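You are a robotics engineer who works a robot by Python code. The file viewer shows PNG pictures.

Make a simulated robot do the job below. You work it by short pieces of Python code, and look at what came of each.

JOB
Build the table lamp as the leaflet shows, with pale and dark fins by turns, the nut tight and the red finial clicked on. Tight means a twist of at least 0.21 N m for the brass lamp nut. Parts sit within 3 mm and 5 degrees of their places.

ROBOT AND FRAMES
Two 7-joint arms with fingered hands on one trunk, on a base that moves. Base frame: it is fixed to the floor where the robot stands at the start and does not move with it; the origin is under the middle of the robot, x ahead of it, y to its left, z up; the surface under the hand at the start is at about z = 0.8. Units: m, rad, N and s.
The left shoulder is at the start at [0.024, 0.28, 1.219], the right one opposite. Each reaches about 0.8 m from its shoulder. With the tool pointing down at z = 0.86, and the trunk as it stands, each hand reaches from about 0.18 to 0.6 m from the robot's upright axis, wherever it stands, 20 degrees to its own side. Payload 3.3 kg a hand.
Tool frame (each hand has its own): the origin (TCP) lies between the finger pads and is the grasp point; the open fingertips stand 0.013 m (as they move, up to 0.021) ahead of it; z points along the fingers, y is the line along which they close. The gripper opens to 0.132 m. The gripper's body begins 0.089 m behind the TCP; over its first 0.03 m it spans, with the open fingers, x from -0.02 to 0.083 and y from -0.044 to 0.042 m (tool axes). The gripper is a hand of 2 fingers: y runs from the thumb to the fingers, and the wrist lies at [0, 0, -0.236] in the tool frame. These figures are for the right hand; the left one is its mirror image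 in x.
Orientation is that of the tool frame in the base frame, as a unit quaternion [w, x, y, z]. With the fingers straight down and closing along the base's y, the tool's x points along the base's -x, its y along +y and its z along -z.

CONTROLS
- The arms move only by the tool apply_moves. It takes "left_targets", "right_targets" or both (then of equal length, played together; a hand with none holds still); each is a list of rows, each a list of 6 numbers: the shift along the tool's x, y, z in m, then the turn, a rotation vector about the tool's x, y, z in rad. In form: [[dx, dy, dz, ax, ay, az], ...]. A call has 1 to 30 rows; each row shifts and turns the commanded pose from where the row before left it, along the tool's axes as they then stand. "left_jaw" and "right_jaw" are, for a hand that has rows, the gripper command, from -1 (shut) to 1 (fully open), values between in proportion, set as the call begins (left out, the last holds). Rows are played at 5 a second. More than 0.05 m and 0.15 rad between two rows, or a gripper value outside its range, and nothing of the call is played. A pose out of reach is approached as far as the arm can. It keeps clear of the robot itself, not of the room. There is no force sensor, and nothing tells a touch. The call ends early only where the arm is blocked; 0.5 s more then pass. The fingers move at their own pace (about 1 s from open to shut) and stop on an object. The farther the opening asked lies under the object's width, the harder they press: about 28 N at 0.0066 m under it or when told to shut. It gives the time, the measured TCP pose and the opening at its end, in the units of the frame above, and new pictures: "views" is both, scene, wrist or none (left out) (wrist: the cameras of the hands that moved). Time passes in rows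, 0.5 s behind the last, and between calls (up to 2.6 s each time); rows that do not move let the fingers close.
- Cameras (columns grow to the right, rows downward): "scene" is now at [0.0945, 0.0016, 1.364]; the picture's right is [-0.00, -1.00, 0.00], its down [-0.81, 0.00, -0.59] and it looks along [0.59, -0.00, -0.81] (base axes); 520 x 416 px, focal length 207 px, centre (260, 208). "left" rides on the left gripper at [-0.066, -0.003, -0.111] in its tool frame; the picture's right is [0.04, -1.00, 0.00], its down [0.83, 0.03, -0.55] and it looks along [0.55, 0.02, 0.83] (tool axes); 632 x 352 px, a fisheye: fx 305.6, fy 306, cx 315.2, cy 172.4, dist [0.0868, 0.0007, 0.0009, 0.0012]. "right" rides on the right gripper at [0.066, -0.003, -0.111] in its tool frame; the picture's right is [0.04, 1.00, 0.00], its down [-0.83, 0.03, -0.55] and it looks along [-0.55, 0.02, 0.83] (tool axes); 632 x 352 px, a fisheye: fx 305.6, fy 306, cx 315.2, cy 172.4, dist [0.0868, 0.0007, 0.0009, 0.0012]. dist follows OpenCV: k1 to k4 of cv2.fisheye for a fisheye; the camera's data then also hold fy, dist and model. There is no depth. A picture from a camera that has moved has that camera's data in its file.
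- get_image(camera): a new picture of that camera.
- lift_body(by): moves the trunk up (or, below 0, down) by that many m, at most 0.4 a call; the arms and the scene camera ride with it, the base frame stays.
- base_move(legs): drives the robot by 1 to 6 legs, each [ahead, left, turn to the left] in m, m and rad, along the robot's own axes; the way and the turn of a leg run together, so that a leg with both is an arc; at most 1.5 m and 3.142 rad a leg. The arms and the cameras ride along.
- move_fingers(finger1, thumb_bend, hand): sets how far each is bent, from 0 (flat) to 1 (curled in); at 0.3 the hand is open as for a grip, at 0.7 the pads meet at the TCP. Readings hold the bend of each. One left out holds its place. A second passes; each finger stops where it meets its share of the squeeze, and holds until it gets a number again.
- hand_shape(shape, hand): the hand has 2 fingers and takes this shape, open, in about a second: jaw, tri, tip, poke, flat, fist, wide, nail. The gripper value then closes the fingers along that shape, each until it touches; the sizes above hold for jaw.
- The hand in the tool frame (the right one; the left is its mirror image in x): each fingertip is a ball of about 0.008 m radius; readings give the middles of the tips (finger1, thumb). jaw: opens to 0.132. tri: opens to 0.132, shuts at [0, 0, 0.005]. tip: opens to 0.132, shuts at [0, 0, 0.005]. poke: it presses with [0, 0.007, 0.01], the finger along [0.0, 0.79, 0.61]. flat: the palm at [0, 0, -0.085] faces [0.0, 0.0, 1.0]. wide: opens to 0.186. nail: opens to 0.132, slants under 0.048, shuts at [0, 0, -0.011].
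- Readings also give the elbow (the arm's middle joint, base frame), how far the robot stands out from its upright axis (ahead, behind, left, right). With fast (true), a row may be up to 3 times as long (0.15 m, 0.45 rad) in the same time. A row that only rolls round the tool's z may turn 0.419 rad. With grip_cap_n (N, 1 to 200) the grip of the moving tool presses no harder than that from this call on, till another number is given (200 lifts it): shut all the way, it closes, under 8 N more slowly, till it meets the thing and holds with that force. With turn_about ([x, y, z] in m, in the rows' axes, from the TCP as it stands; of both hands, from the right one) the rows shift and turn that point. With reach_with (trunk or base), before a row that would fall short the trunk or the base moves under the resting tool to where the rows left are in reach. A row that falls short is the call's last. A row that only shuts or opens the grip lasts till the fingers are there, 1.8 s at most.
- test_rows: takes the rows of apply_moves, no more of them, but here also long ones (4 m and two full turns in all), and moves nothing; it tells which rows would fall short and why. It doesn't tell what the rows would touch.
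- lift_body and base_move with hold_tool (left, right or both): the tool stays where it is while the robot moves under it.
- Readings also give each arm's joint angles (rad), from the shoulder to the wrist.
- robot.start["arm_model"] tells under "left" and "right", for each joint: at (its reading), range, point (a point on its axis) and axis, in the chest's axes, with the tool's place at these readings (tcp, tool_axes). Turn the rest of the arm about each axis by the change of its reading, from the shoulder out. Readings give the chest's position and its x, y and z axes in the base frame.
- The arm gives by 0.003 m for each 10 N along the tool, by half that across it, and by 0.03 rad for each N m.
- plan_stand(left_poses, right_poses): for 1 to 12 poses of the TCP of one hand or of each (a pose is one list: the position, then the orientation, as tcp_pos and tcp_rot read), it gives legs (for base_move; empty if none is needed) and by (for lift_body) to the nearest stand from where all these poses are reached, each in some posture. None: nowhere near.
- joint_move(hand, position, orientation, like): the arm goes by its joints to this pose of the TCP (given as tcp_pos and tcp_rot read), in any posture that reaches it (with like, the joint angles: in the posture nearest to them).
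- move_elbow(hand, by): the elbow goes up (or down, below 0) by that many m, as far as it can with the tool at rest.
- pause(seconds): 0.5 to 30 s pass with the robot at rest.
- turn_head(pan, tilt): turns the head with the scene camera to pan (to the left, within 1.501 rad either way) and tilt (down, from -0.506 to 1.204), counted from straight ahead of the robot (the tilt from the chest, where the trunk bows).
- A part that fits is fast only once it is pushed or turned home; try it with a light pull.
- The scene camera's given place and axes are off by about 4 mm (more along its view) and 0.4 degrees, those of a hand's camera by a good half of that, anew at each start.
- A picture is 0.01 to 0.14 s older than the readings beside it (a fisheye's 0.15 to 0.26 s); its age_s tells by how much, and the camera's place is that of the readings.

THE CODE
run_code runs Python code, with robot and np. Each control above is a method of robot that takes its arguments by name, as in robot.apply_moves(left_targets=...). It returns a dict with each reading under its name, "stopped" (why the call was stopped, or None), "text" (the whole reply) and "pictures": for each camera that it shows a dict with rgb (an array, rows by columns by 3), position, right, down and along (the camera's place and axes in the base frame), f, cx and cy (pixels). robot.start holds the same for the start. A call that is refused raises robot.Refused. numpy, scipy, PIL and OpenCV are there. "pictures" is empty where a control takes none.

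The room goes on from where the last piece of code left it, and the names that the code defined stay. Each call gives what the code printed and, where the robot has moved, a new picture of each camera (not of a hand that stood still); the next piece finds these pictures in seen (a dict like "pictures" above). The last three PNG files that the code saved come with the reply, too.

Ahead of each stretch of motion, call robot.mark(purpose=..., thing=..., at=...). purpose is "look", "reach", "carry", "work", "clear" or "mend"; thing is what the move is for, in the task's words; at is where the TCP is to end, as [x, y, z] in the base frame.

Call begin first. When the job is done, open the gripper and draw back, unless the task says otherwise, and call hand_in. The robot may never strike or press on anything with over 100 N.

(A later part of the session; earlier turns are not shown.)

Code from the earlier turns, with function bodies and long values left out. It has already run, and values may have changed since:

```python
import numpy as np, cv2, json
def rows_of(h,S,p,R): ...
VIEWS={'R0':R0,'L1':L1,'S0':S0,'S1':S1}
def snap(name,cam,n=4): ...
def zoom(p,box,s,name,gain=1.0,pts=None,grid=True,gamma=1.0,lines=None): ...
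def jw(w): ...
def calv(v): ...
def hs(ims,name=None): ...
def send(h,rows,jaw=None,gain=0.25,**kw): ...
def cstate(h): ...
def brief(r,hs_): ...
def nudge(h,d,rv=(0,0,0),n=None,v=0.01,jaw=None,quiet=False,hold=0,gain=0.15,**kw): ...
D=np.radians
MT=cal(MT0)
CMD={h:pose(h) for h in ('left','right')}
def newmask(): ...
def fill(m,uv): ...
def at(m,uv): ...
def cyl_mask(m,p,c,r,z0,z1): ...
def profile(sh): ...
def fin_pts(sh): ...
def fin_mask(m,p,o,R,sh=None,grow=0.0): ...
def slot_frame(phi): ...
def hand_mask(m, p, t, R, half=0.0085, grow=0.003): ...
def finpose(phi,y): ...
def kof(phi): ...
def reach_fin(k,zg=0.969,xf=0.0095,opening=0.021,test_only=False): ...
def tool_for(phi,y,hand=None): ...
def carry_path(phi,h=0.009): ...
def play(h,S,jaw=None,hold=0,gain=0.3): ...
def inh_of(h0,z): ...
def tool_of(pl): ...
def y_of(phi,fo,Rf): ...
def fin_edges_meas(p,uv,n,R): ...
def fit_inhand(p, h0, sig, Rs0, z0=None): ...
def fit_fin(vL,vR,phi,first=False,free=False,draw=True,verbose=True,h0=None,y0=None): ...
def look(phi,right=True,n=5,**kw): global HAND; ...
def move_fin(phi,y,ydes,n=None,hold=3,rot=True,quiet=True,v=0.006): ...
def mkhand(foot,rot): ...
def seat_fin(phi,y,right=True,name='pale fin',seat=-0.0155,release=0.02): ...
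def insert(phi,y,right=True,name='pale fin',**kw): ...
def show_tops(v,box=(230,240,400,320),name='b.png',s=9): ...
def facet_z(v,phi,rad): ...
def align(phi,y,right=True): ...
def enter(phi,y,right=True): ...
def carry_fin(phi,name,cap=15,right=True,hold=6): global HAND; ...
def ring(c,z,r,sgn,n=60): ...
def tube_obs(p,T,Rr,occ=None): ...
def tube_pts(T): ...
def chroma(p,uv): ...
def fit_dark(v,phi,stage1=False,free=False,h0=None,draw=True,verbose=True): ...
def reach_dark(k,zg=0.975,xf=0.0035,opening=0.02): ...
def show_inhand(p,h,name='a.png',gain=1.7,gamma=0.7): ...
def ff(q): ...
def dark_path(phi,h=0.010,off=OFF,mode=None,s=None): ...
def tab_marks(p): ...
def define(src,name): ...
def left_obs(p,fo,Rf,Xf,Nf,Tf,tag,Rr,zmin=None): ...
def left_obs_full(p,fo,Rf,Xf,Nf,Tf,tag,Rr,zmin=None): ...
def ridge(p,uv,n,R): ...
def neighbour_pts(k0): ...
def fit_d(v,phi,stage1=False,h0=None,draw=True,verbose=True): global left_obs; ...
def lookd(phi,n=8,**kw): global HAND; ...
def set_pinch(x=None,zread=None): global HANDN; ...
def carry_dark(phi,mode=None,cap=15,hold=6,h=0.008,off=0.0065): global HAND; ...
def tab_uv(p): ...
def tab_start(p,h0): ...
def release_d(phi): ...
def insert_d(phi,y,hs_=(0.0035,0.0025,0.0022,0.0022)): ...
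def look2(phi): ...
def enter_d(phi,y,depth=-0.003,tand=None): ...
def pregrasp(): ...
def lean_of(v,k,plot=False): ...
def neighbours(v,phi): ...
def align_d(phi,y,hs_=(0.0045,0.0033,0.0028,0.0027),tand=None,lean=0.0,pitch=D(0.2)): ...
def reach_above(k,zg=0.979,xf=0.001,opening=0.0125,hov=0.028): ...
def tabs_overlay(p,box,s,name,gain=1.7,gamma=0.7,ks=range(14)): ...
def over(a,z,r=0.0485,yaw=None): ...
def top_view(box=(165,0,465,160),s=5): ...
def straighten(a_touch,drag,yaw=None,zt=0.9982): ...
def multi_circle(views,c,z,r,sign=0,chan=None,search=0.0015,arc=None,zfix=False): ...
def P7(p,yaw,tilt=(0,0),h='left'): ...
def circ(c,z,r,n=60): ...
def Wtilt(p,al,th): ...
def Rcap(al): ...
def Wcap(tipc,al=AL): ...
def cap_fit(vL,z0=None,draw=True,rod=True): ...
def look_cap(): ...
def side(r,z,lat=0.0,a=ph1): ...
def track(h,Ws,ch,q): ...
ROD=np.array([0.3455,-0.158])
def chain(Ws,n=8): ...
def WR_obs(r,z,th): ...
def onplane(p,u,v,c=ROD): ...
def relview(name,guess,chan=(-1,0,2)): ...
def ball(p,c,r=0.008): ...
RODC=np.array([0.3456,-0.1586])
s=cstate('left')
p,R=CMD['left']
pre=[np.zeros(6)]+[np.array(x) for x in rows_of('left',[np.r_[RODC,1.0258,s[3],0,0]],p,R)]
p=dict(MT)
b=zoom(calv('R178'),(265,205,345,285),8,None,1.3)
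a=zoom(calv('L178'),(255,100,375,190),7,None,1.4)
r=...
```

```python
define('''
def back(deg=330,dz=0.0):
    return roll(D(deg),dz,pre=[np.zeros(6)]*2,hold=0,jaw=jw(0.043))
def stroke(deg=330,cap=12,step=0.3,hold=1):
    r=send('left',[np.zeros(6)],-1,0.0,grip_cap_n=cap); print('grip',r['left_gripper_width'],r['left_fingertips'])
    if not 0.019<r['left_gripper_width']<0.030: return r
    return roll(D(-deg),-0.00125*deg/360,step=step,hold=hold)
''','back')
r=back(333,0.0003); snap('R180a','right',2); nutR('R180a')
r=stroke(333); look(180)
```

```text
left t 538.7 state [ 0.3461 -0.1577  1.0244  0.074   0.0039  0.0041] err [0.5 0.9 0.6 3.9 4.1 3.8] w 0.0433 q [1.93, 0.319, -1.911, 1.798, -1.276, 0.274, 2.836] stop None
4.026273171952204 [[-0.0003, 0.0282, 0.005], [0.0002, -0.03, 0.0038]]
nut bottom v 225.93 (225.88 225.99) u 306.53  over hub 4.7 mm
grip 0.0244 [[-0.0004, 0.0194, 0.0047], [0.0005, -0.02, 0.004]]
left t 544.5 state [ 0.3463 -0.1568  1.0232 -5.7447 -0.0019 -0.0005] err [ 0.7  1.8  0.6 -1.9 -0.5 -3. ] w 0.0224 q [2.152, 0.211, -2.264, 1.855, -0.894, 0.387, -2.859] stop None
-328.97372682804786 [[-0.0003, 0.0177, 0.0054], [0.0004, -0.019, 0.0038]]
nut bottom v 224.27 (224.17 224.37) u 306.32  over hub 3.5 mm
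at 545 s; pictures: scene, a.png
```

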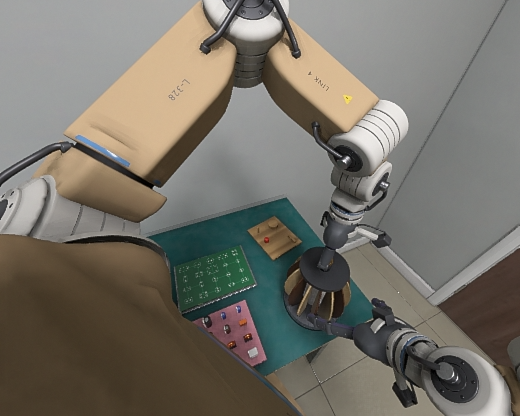

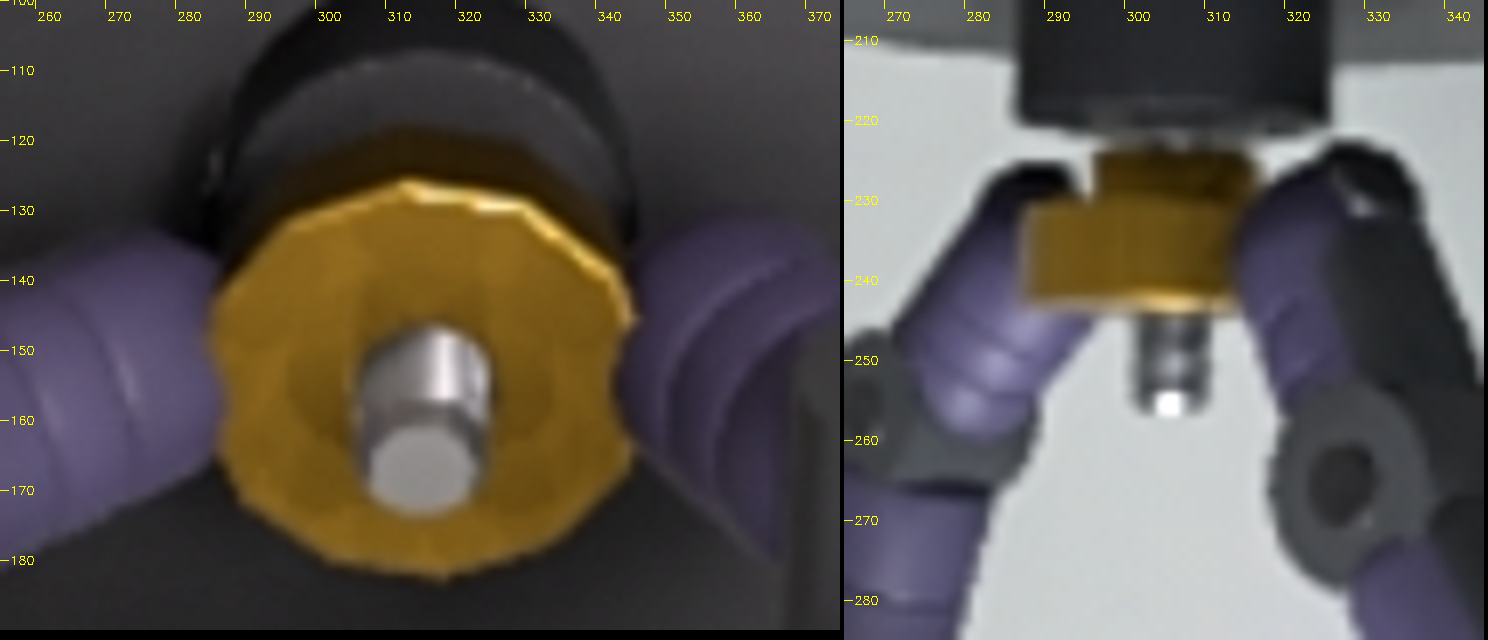

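```python
r=back(330,0.0003); snap('R181a','right',2); nutR('R181a')
r=stroke(330); look(181)
```

```text
left t 549.0 state [ 0.3467 -0.1565  1.0228  0.026   0.      0.    ] err [ 1.1  2.1 -0.1 -0.   0.   8.1] w 0.0437 q [1.934, 0.319, -1.922, 1.801, -1.265, 0.272, 2.791] stop None
1.0262731719521305 [[-0.0001, 0.03, 0.0051], [0.0008, -0.03, 0.0046]]
nut bottom v 224.25 (224.51 223.99) u 306.55  over hub 3.5 mm
grip 0.0246 [[0.0001, 0.0189, 0.004], [0.0004, -0.0199, 0.0044]]
left t 555.0 state [ 0.3449 -0.158   1.0202 -5.7428  0.0005 -0.0019] err [-0.7  0.6 -1.6  0.5 -1.9 -1.1] w 0.0231 q [2.143, 0.209, -2.262, 1.857, -0.894, 0.375, -2.857] stop None
-328.973726828048 [[0.0004, 0.0187, 0.005], [-0.0005, -0.0195, 0.0036]]
nut bottom v 222.97 (222.79 223.16) u 305.74  over hub 2.6 mm
at 555 s; pictures: scene, a.png
```

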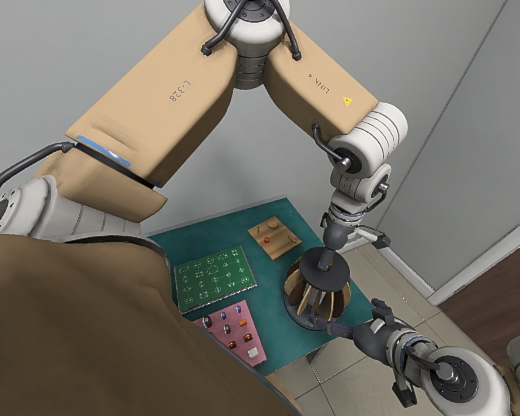

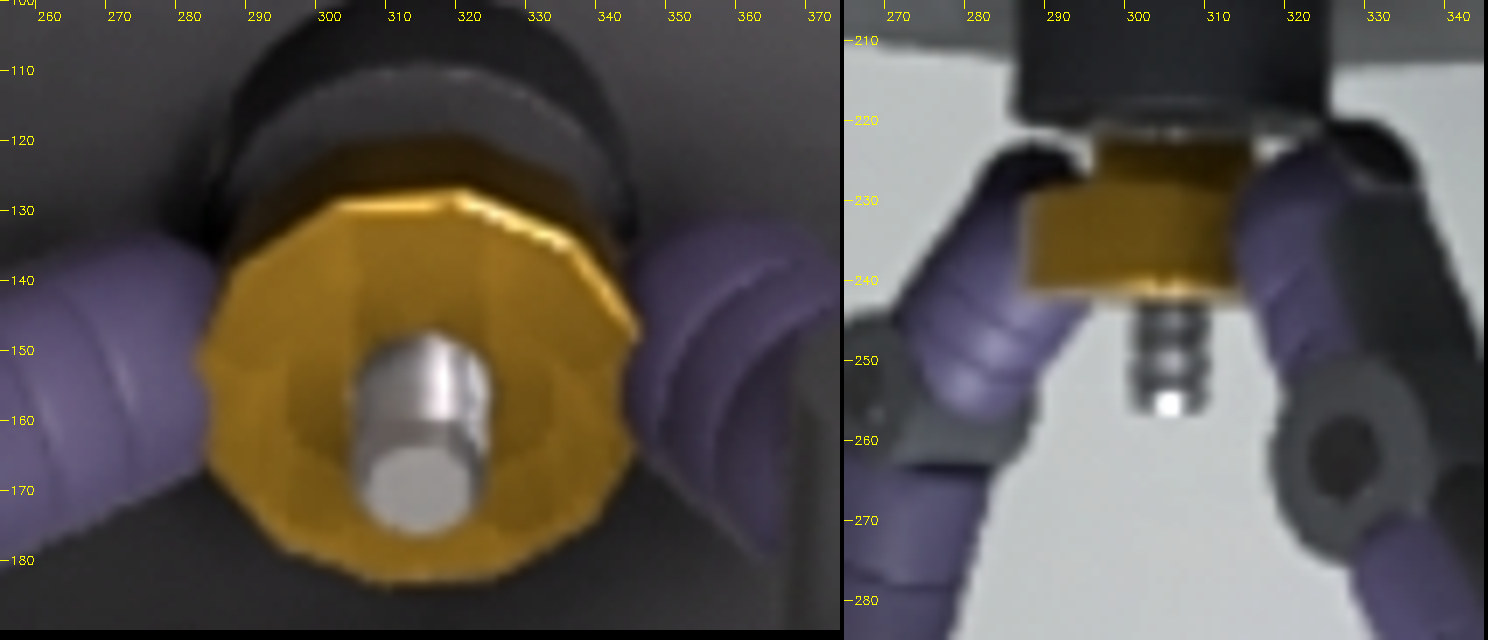

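```python
r=back(330,0.001)
look(182)
pr=calv('R182')
zoom(pr,(190,0,430,270),4,'b.png',1.6)
snap('S182','scene'); zoom(VIEWS['S182'],(270,240,370,340),9,'c.png',1.5)
```

```text
left t 559.5 state [ 0.3464 -0.1579  1.0209  0.02   -0.004   0.002 ] err [ 0.8  0.7 -1.9 -4.   2.   2.1] w 0.0426 q [1.925, 0.325, -1.909, 1.808, -1.274, 0.26, 2.791] stop None
1.0262731719520433 [[0.0003, 0.0299, 0.0053], [-0.0001, -0.0304, 0.0051]]
nut bottom v 222.67 (222.73 222.60) u 306.64  over hub 2.3 mm
at 560 s; pictures: scene, left, a.png, b.png, c.png
```

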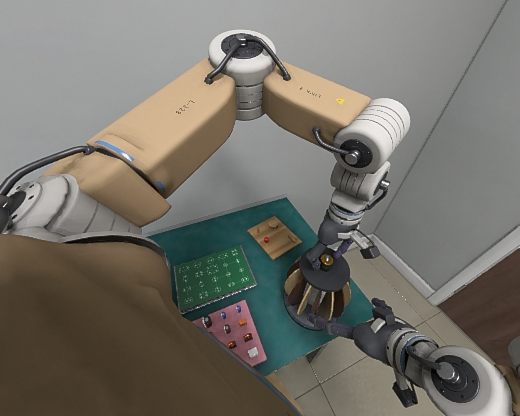

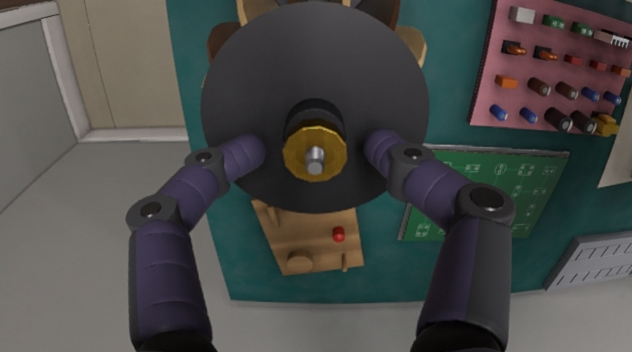

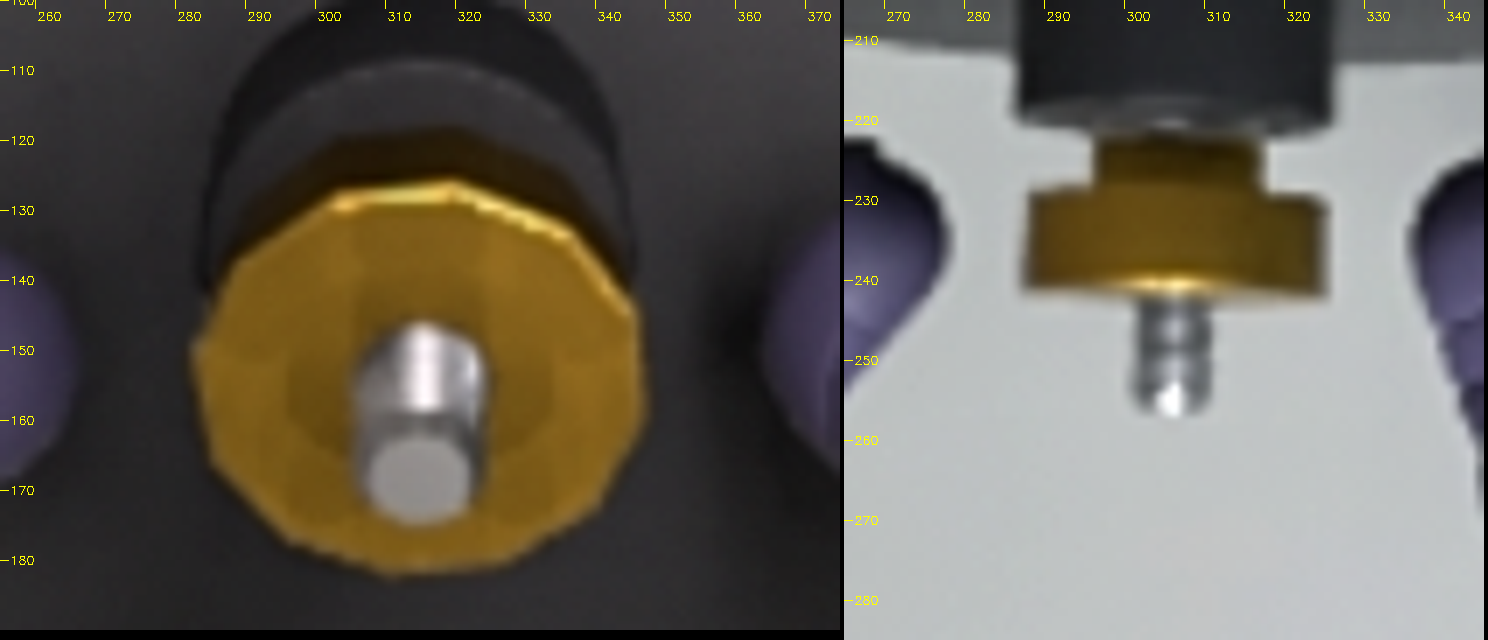

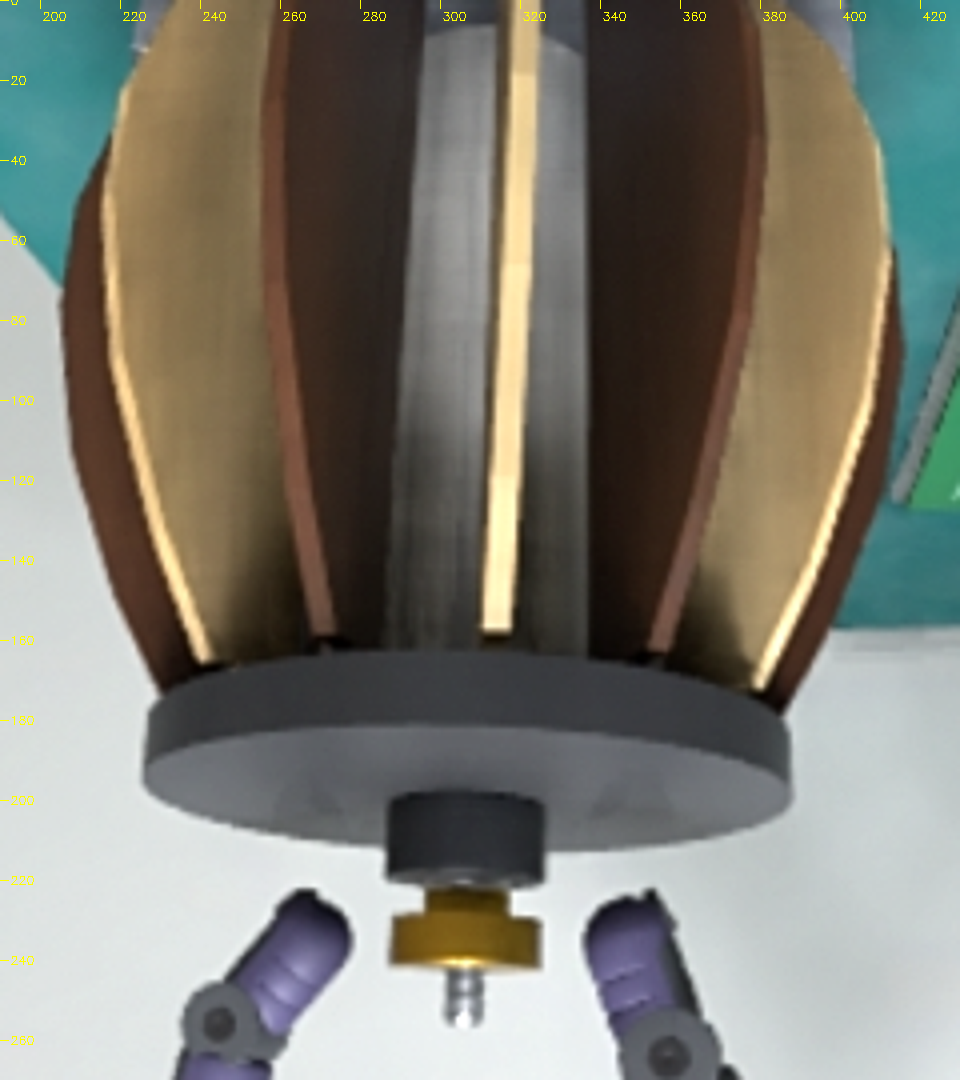

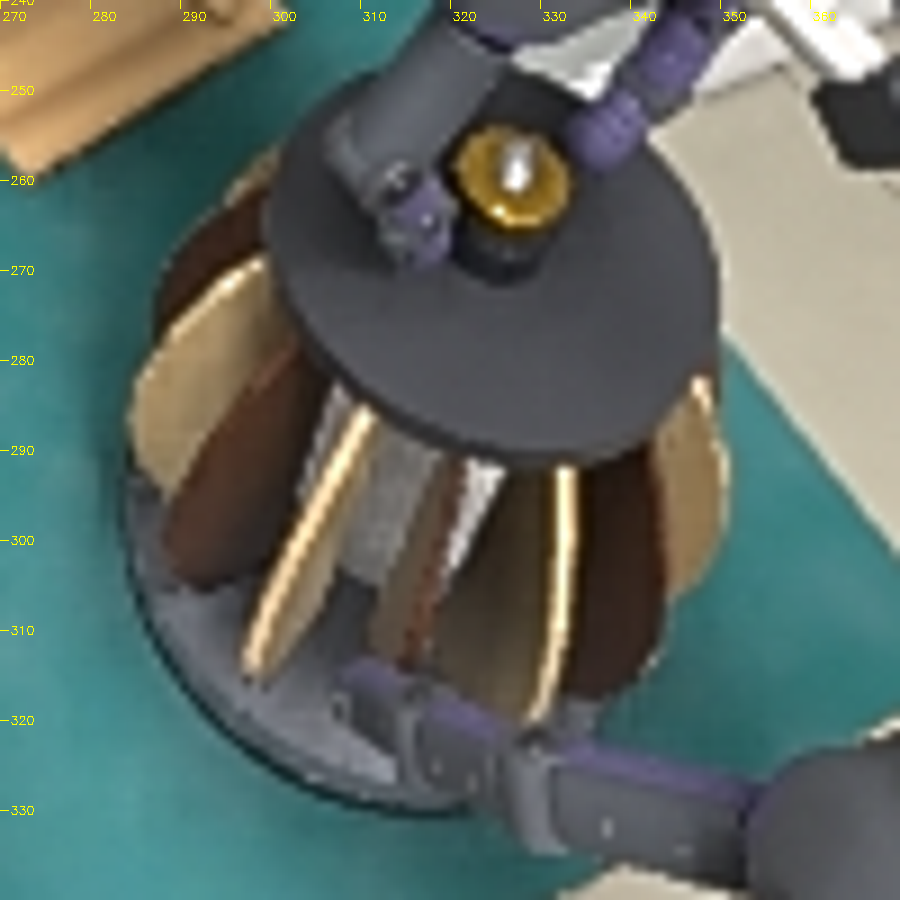

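```python
define('''
def finu(name):
    im=VIEWS[name]['rgb'].astype(float); out=[]
    for v0 in (40,90,140):
        row=(im[v0:v0+10,270:365,0]-im[v0:v0+10,270:365,2]).mean(0); k=row.argmax(); w=np.clip(row[max(k-7,0):k+8]-row.max()*0.5,0,None); out.append(270.5+max(k-7,0)+(w*np.arange(len(w))).sum()/w.sum())
    return np.round(out,2)
''','finu')
for k in ('R152','R160','R176','R179','R181','R182'): print(k,finu(k))
r=stroke(195,cap=8,step=0.25,hold=1); look(183); print(finu('R183'))
```

```text
R152 [319.6  317.23 314.52]
R160 [319.57 317.23 314.46]
R176 [319.54 317.21 314.43]
R179 [319.83 317.59 314.87]
R181 [319.59 317.23 314.51]
R182 [319.68 317.41 314.79]
grip 0.0233 [[0.0007, 0.0197, 0.0051], [0.0007, -0.0199, 0.0049]]
left t 564.3 state [ 0.3456 -0.1589  1.022  -3.3883  0.      0.    ] err [ 0.  -0.3 -0.1 -0.   0.  -2.8] w 0.0236 q [2.114, 0.234, -2.208, 1.85, -0.953, 0.365, -0.52] stop None
-193.97372682804794 [[-0.0002, 0.0185, 0.0042], [0.0007, -0.0199, 0.0049]]
nut bottom v 222.73 (222.70 222.75) u 306.43  over hub 2.4 mm
[319.62 317.3  314.6 ]
at 564 s; pictures: scene, left, a.png
```

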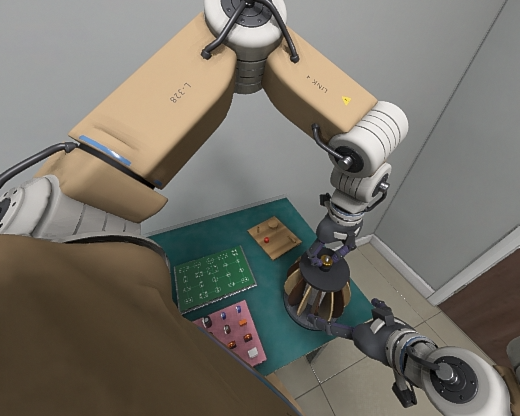

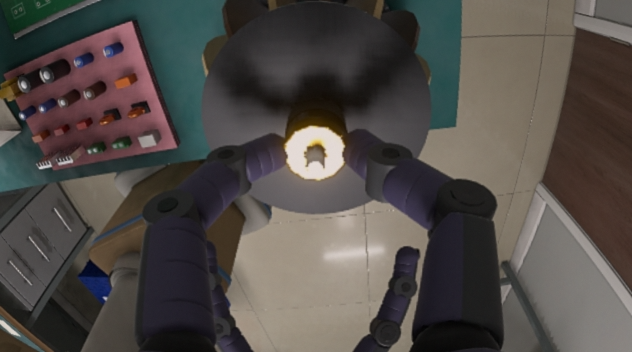

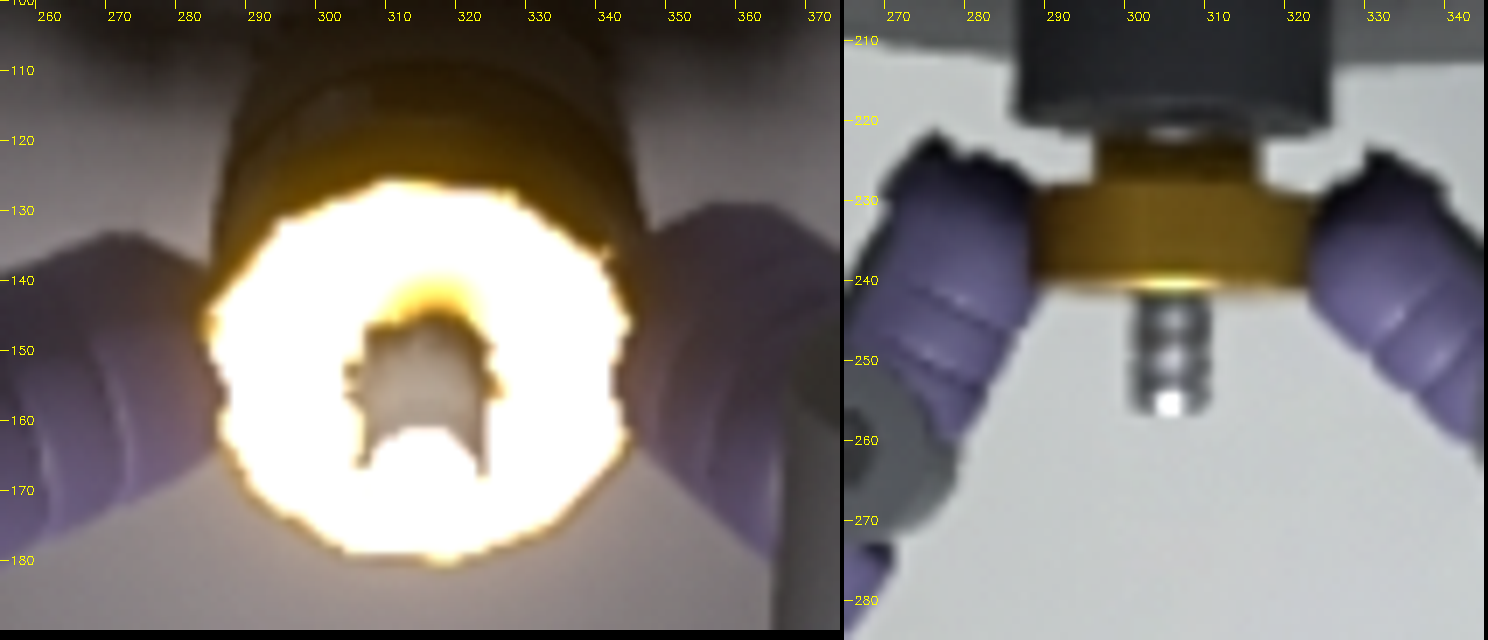

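```python
def edge(im,u0,u1,v0,v1):
    c=im[v0:v1,u0:u1].mean(1); g=np.abs(np.diff(c)); g=np.clip(g-0.15*g.max(),0,None); return v0+1+(g*np.arange(len(g))).sum()/g.sum()
for k,v in (('R178',227.8),('R180a',226),('R181a',224.3),('R182',222.7),('R183',222.3)):
    im=VIEWS[k]['rgb'].astype(float); B=im[...,2]; v=int(round(v))
    print(k,'top',np.round([edge(B,291,299,v+15,v+24),edge(B,313,321,v+15,v+24)],2),'band bottom',np.round([edge(B,290,294,v+3,v+10),edge(B,319,323,v+3,v+11)],2),'rod tip',round(edge(B,302,309,255,261),2),'cap',round(edge(B,250,260,203,215),2))
ims=[zoom(VIEWS[k],(280,210,332,262),9,None,2.0,gamma=0.8) for k in ('R181a','R182','R183')]; hs(ims,'a.png')
```

```text
R178 top [246.47 246.78] band bottom [233.58 234.5 ] rod tip 256.7 cap 208.3
R180a top [244.43 245.22] band bottom [231.77 232.47] rod tip 256.99 cap 208.18
R181a top [242.89 243.53] band bottom [230.19 230.86] rod tip 257.0 cap 208.09
R182 top [241.42 241.94] band bottom [228.46 229.33] rod tip 256.58 cap 208.06
R183 top [240.98 241.42] band bottom [227.91 229.04] rod tip 257.27 cap 208.23
at 564 s; pictures: a.png
```

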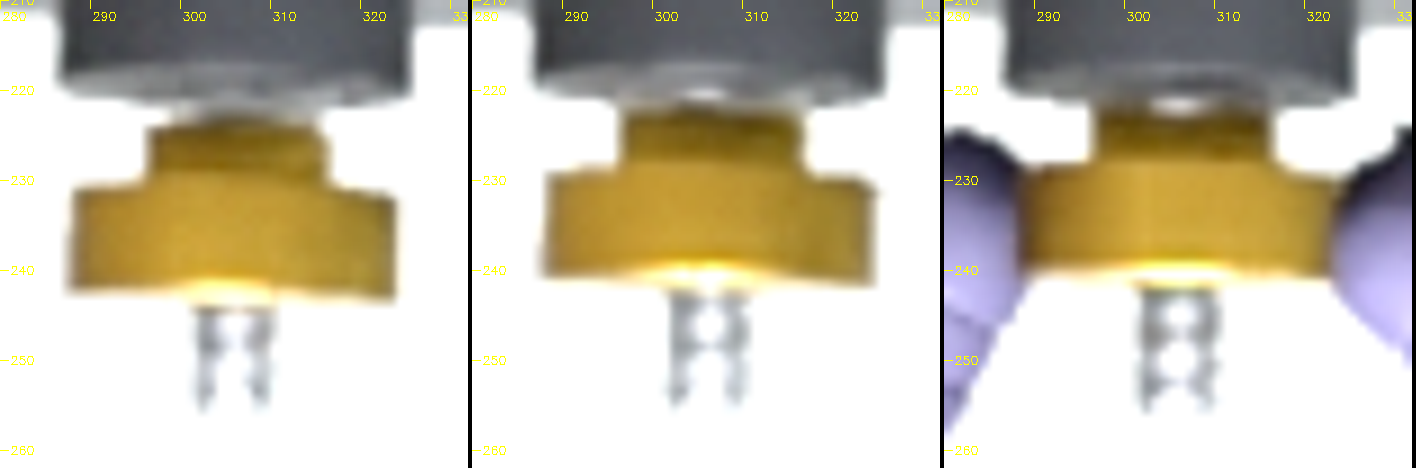

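```python
robot.mark(purpose='work',thing='tighten the brass lamp nut',at=[ROD[0],ROD[1],1.02])
def phase(k,z=0.0):
    p=dict(MT); p['rgb']=VIEWS[k]['rgb']
    c,rr,ph,e=poly_fit(p,[0,0],z,0.0135,sign=0,arcs=[(D(-50),D(50)),(D(130),D(230))]); return np.round(c*1e3,1),round(rr*1e3,2),round(ph,1),round(e,2)
for k in ('L178','L179','L180','L181','L182','L183'): print(k,phase(k,-0.001))
r=send('left',[np.r_[0,0,0.0005,0,0,0],np.r_[0,0,0.0005,0,0,0]],-1,0.0,grip_cap_n=20); brief(r,['left'])
r=roll(D(-40),-0.0002,step=0.1,hold=0); look(184); print(finu('R184'),phase('L184',-0.001))
def hts(k,v=222):
    B=VIEWS[k]['rgb'].astype(float)[...,2]; return np.round([edge(B,291,299,v+15,v+24),edge(B,313,321,v+15,v+24),edge(B,290,294,v+3,v+10),edge(B,319,323,v+3,v+11)],2)
print(hts('R183'),hts('R184'))
```

```text
L178 (array([-1.3, -0.1]), np.float64(13.39), np.float64(3.8), 0.06)
L179 (array([0. , 0.1]), np.float64(13.55), np.float64(27.8), 0.07)
L180 (array([ 0. , -0.4]), np.float64(13.56), np.float64(12.5), 0.05)
L181 (array([ 0.6, -0.2]), np.float64(13.69), np.float64(26.7), 0.06)
L182 (array([-0.1, -0.2]), np.float64(13.53), np.float64(25.5), 0.05)
L183 (array([-0.7, -0.2]), np.float64(12.93), np.float64(9.2), 0.07)
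left t 564.8 state [ 0.3455 -0.1587  1.0216 -3.3863 -0.0017  0.0022] err [-0.1 -0.1  0.5 -1.7  2.2 -0.9] w 0.0228 q [2.114, 0.236, -2.208, 1.854, -0.953, 0.361, -0.518] stop None
left t 566.8 state [ 0.3449 -0.158   1.0212 -4.0823  0.0009  0.0018] err [-0.7  0.6  0.3  0.9  1.8  1.3] w 0.0219 q [2.119, 0.229, -2.225, 1.85, -0.937, 0.37, -1.213] stop None
-233.97372682804797 [[-0.0003, 0.0185, 0.0043], [-0.0006, -0.0177, 0.0039]]
nutR index 0 is out of bounds for axis 0 with size 0
[320.53 318.12 315.65] (array([-0.6,  0.1]), np.float64(13.0), np.float64(7.0), 0.08)
[240.98 241.42 227.91 229.04] [241.78 241.37 228.44 227.55]
at 567 s; pictures: scene, left, a.png
```

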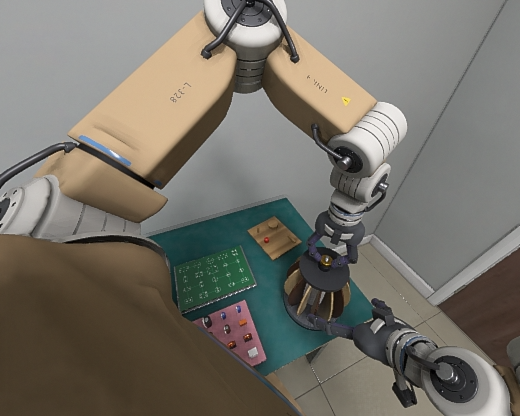

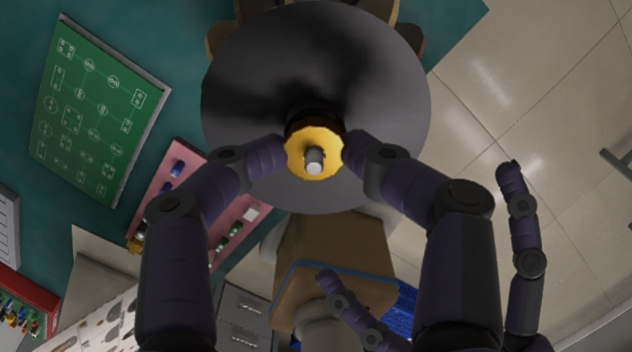

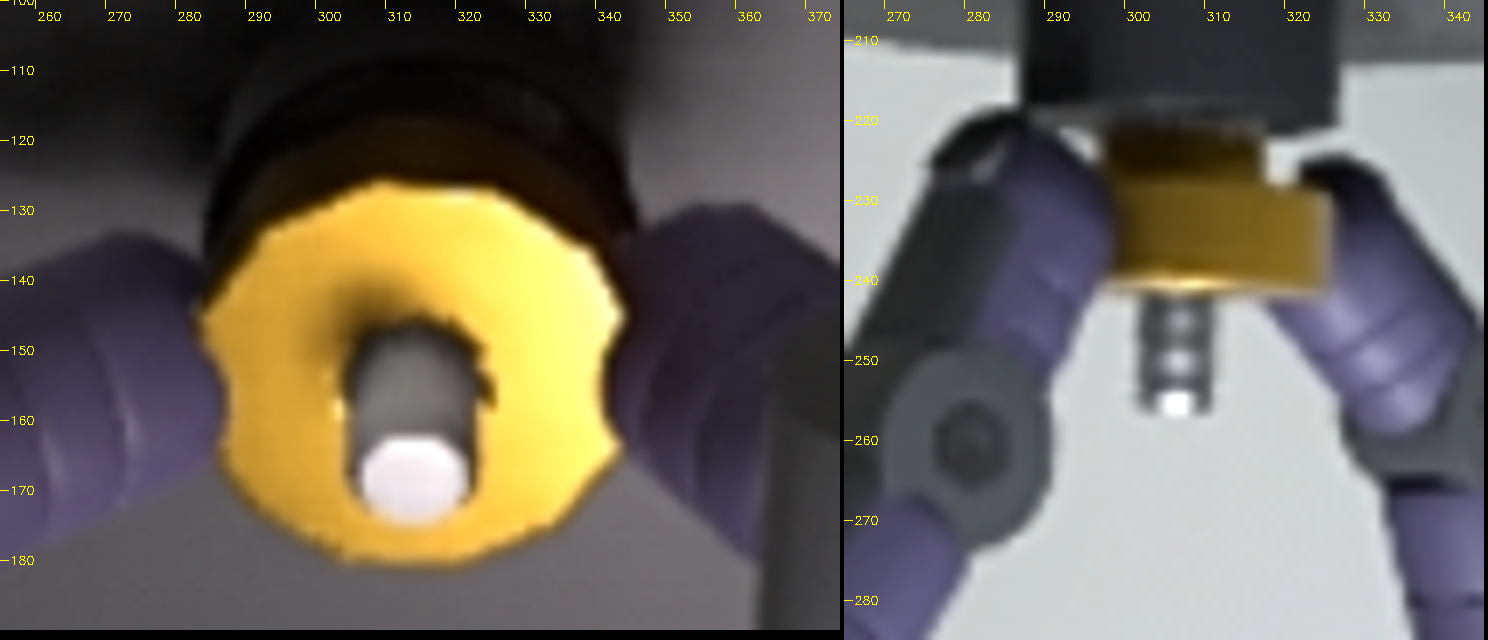

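```python
def shift(a,b,box):
    A=cv2.cvtColor(VIEWS[a]['rgb'],cv2.COLOR_RGB2GRAY).astype(np.float32)[box[1]:box[3],box[0]:box[2]]; B=cv2.cvtColor(VIEWS[b]['rgb'],cv2.COLOR_RGB2GRAY).astype(np.float32)[box[1]:box[3],box[0]:box[2]]
    M=np.eye(2,3,dtype=np.float32); cc,M=cv2.findTransformECC(A,B,M,cv2.MOTION_TRANSLATION,(3,100,1e-6),None,3); return np.round(M[:,2],2)
def lampmove(a,b): print('board',shift(a,b,(490,0,620,60)),'fins low',shift(a,b,(225,0,400,50)),'fins high',shift(a,b,(235,110,385,185)))
lampmove('R182','R183'); lampmove('R182','R184')
r=roll(D(-45),-0.0002,step=0.1,hold=0); look(185); print(finu('R185'),phase('L185',-0.001)); lampmove('R182','R185')
```

```text
board [0.1  0.29] fins low [-0.17  0.03] fins high [-0.16  0.32]
board [0.13 0.5 ] fins low [0.55 0.71] fins high [0.63 0.39]
left t 568.9 state [ 0.3455 -0.1573  1.0212 -4.8596 -0.0013  0.0015] err [-0.1  1.3  0.5 -1.3  1.5  9.4] w 0.022 q [2.114, 0.23, -2.213, 1.85, -0.951, 0.367, -1.995] stop None
-278.973726828048 [[0.0003, 0.0193, 0.0037], [-0.0006, -0.0177, 0.0039]]
nutR index 0 is out of bounds for axis 0 with size 0
[319.71 317.38 314.67] (array([-0.8,  0.6]), np.float64(13.46), np.float64(0.5), 0.07)
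board [-0.09  0.29] fins low [-0.15  0.44] fins high [-0.07  0.1 ]
at 569 s; pictures: scene, left, a.png
```

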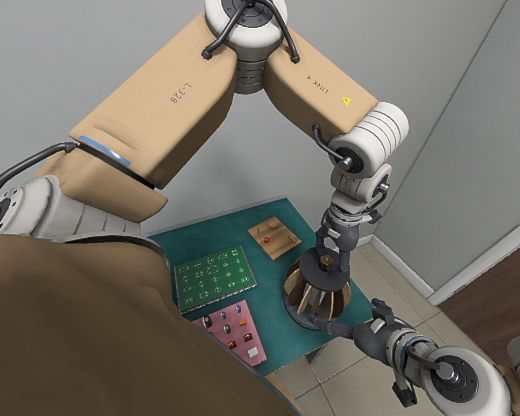

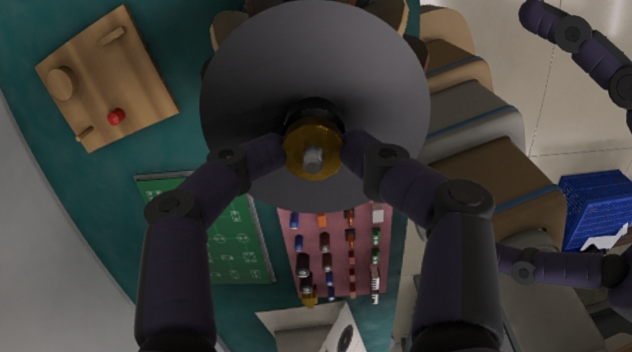

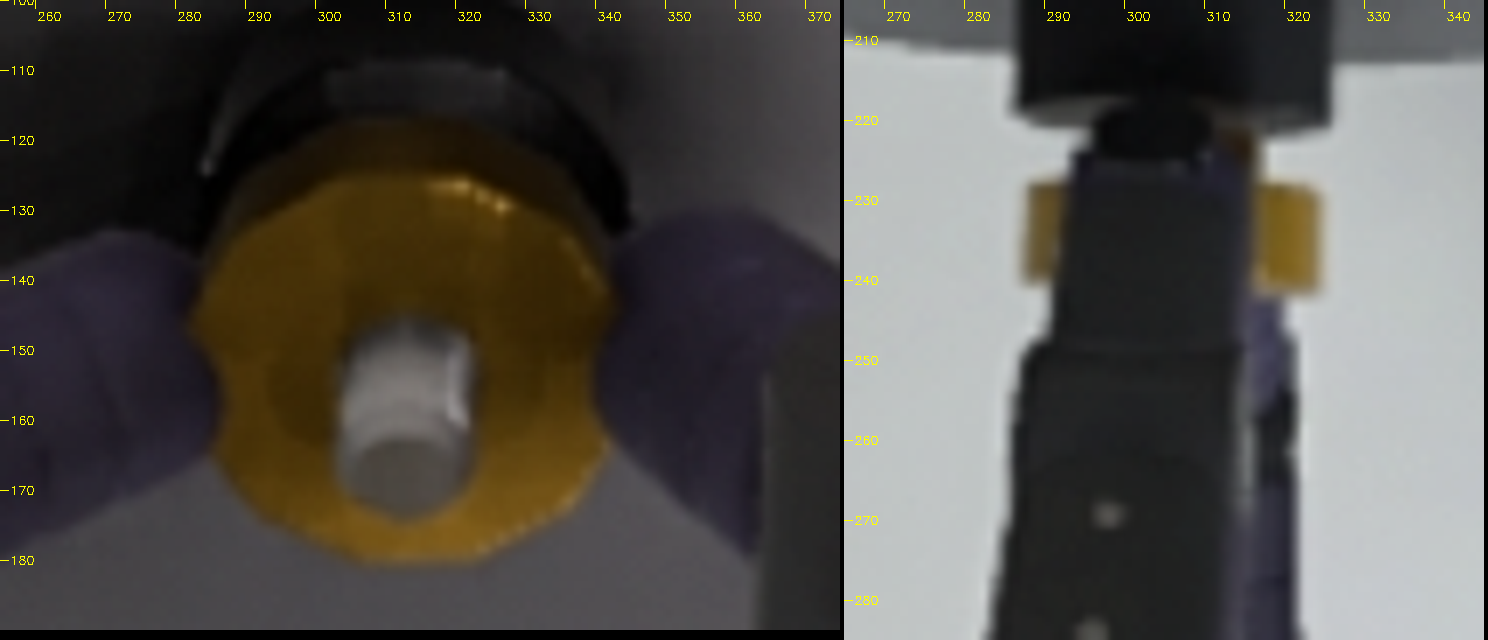

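```python
r=roll(D(-22),-0.0001,step=0.1,hold=0); look(186); print(finu('R186'),phase('L186',-0.001)); lampmove('R182','R186')
```

```text
left t 570.3 state [ 0.3454 -0.1565  1.0223 -5.2404  0.0072 -0.0005] err [-0.2  2.1  1.7  7.2 -0.5 12.6] w 0.0222 q [2.138, 0.215, -2.253, 1.852, -0.906, 0.387, -2.361] stop None
-300.973726828048 [[-0.0008, 0.019, 0.0051], [-0.0006, -0.0177, 0.0039]]
nutR index 0 is out of bounds for axis 0 with size 0
[319.93 317.71 314.95] (array([-1.2,  0.6]), np.float64(13.36), np.float64(21.8), 0.09)
board [-0.    0.39] fins low [0.01 0.61] fins high [0.1  0.12]
at 570 s; pictures: scene, left, a.png
```

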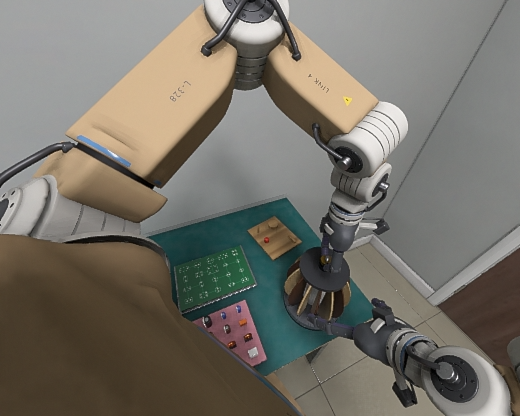

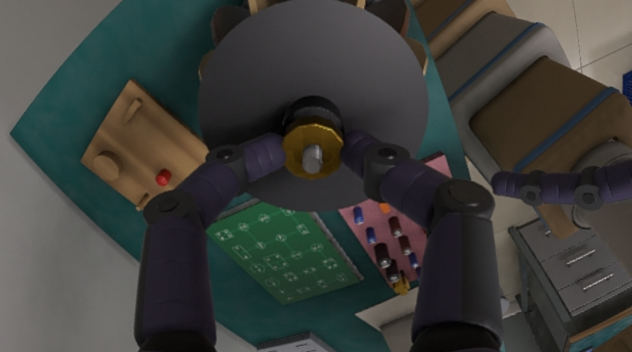

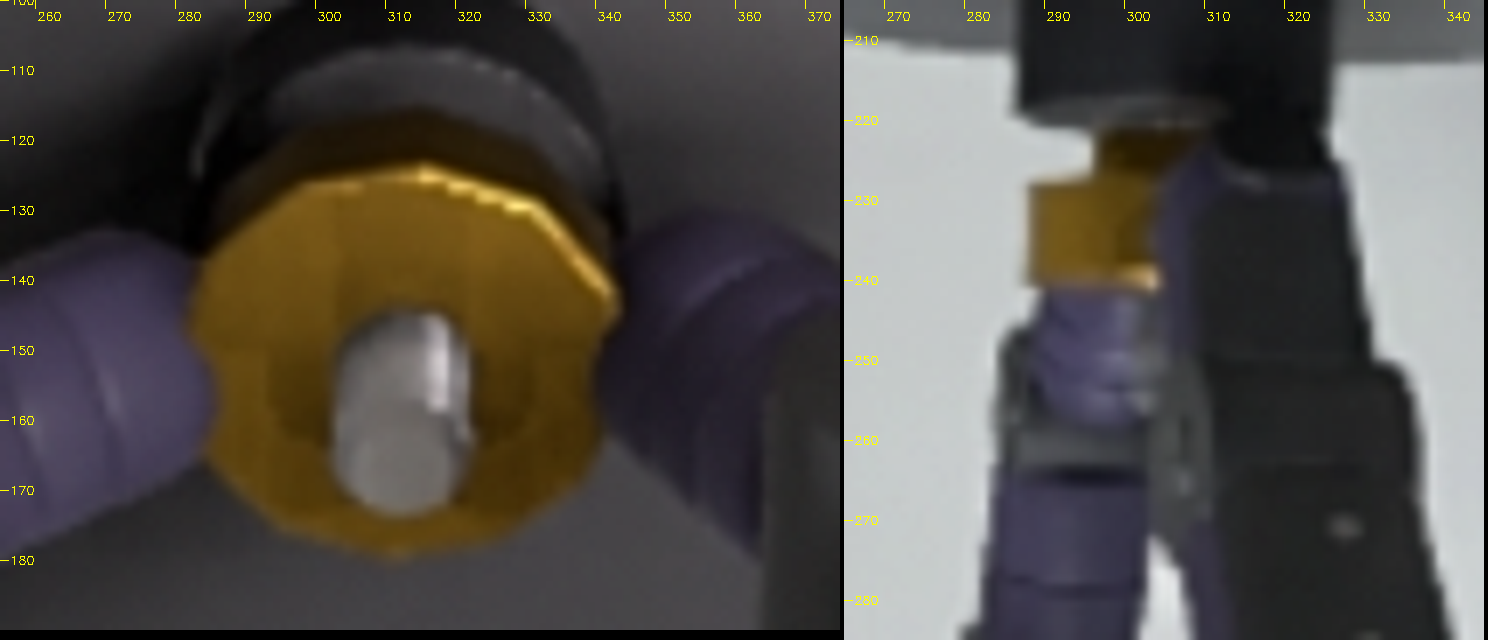

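```python
r=roll(D(-22),0.0,step=0.1,hold=0); look(187); print(finu('R187'),phase('L187',-0.001)); lampmove('R182','R187')
```

```text
left t 571.8 state [ 0.3499 -0.1585  1.0198 -5.6277 -0.0019 -0.0006] err [ 4.3  0.1 -0.8 -1.9 -0.6  9.3] w 0.0204 q [2.164, 0.201, -2.299, 1.861, -0.857, 0.387, -2.735] stop None
-322.9737268280479 [[-0.0008, 0.019, 0.0051], [0.0001, -0.0151, 0.0045]]
nutR index 0 is out of bounds for axis 0 with size 0
[317.98 314.44 310.2 ] (array([ 0.4, -0.9]), np.float64(12.92), np.float64(29.1), 0.51)
board [0.3  0.07] fins low [-2.8   2.49] fins high [-4.7  0.1]
at 573 s; pictures: scene, left, a.png
```

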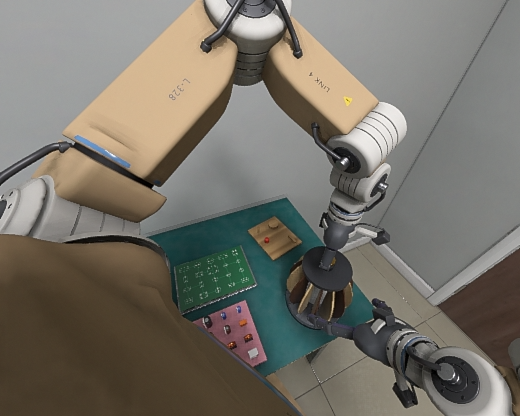

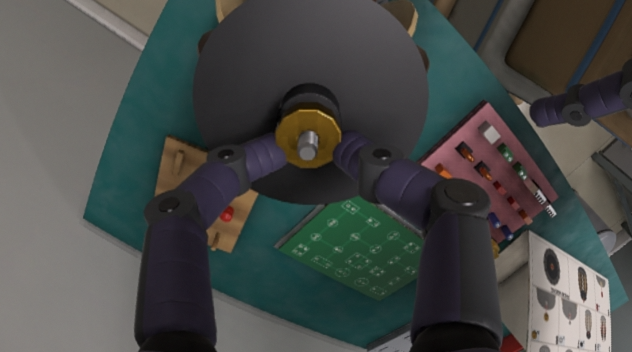

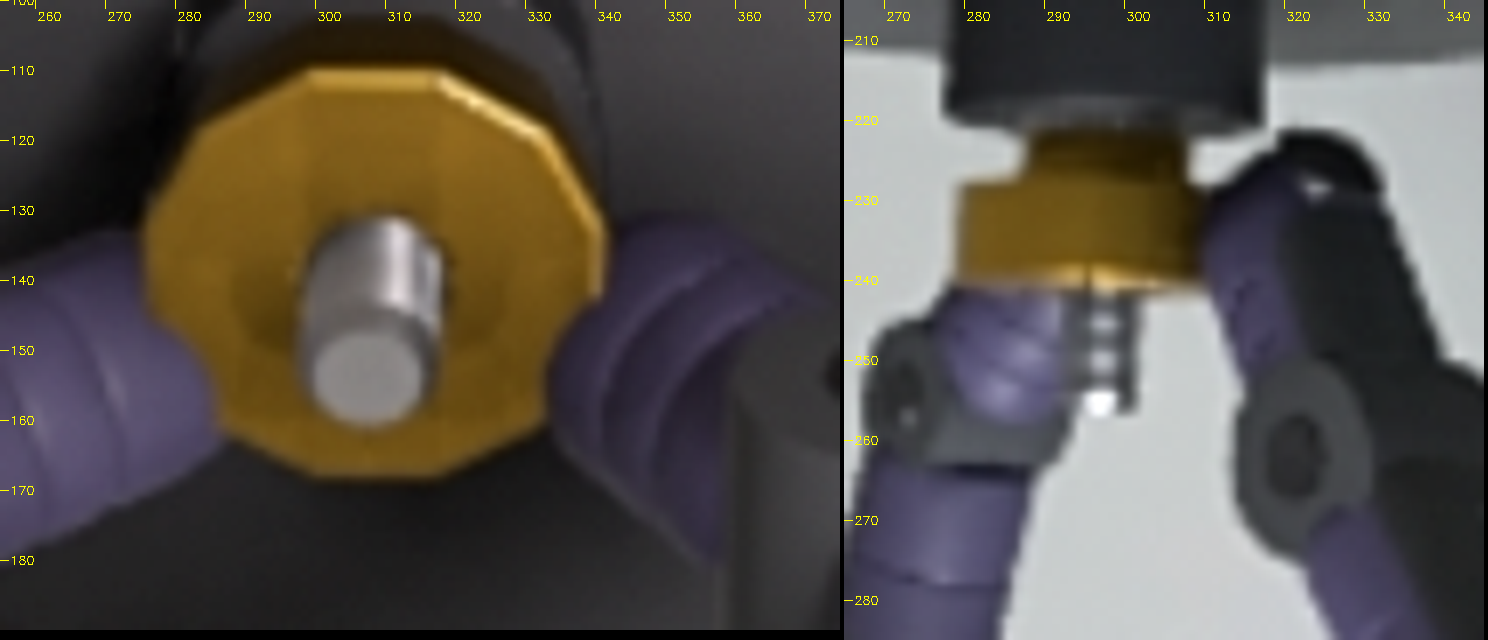

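```python
robot.mark(purpose='mend',thing='let the lamp settle upright',at=[ROD[0]+0.002,ROD[1]+0.002,1.021])
p_,R_=CMD['left']
r=nudge('left',R_@np.array([0.003,0,0]),n=4,jaw=-1,gain=0,grip_cap_n=6)
snap('R188a','right',1); print(finu('R188a'))
r=send('left',[np.zeros(6)]*2,jw(0.046),0.0); brief(r,['left'])
look(188); print(finu('R188'),phase('L188',-0.001)); lampmove('R182','R188')
```

```text
left t 573.7 state [ 0.3508 -0.1573  1.0207 -5.6321 -0.0076 -0.0026] err [ 2.8 -0.5  0.1 -7.6 -2.5  4.9] w 0.0207 q [2.168, 0.202, -2.299, 1.869, -0.857, 0.38, -2.735] stop None
[318.36 315.   310.78]
left t 575.2 state [ 0.3482 -0.156   1.0208 -5.634   0.      0.    ] err [ 0.2  0.8  0.2 -0.   0.   3. ] w 0.0463 q [2.166, 0.204, -2.299, 1.871, -0.853, 0.384, -2.738] stop None
nut bottom v 225.39 (221.67 229.11) u 297.41  over hub 4.3 mm
[318.52 315.08 310.94] (array([ 0.2, -1.1]), np.float64(12.93), np.float64(4.7), 0.52)
board [0.01 0.31] fins low [-2.65  2.89] fins high [-4.23  0.35]
at 575 s; pictures: scene, left, a.png
```

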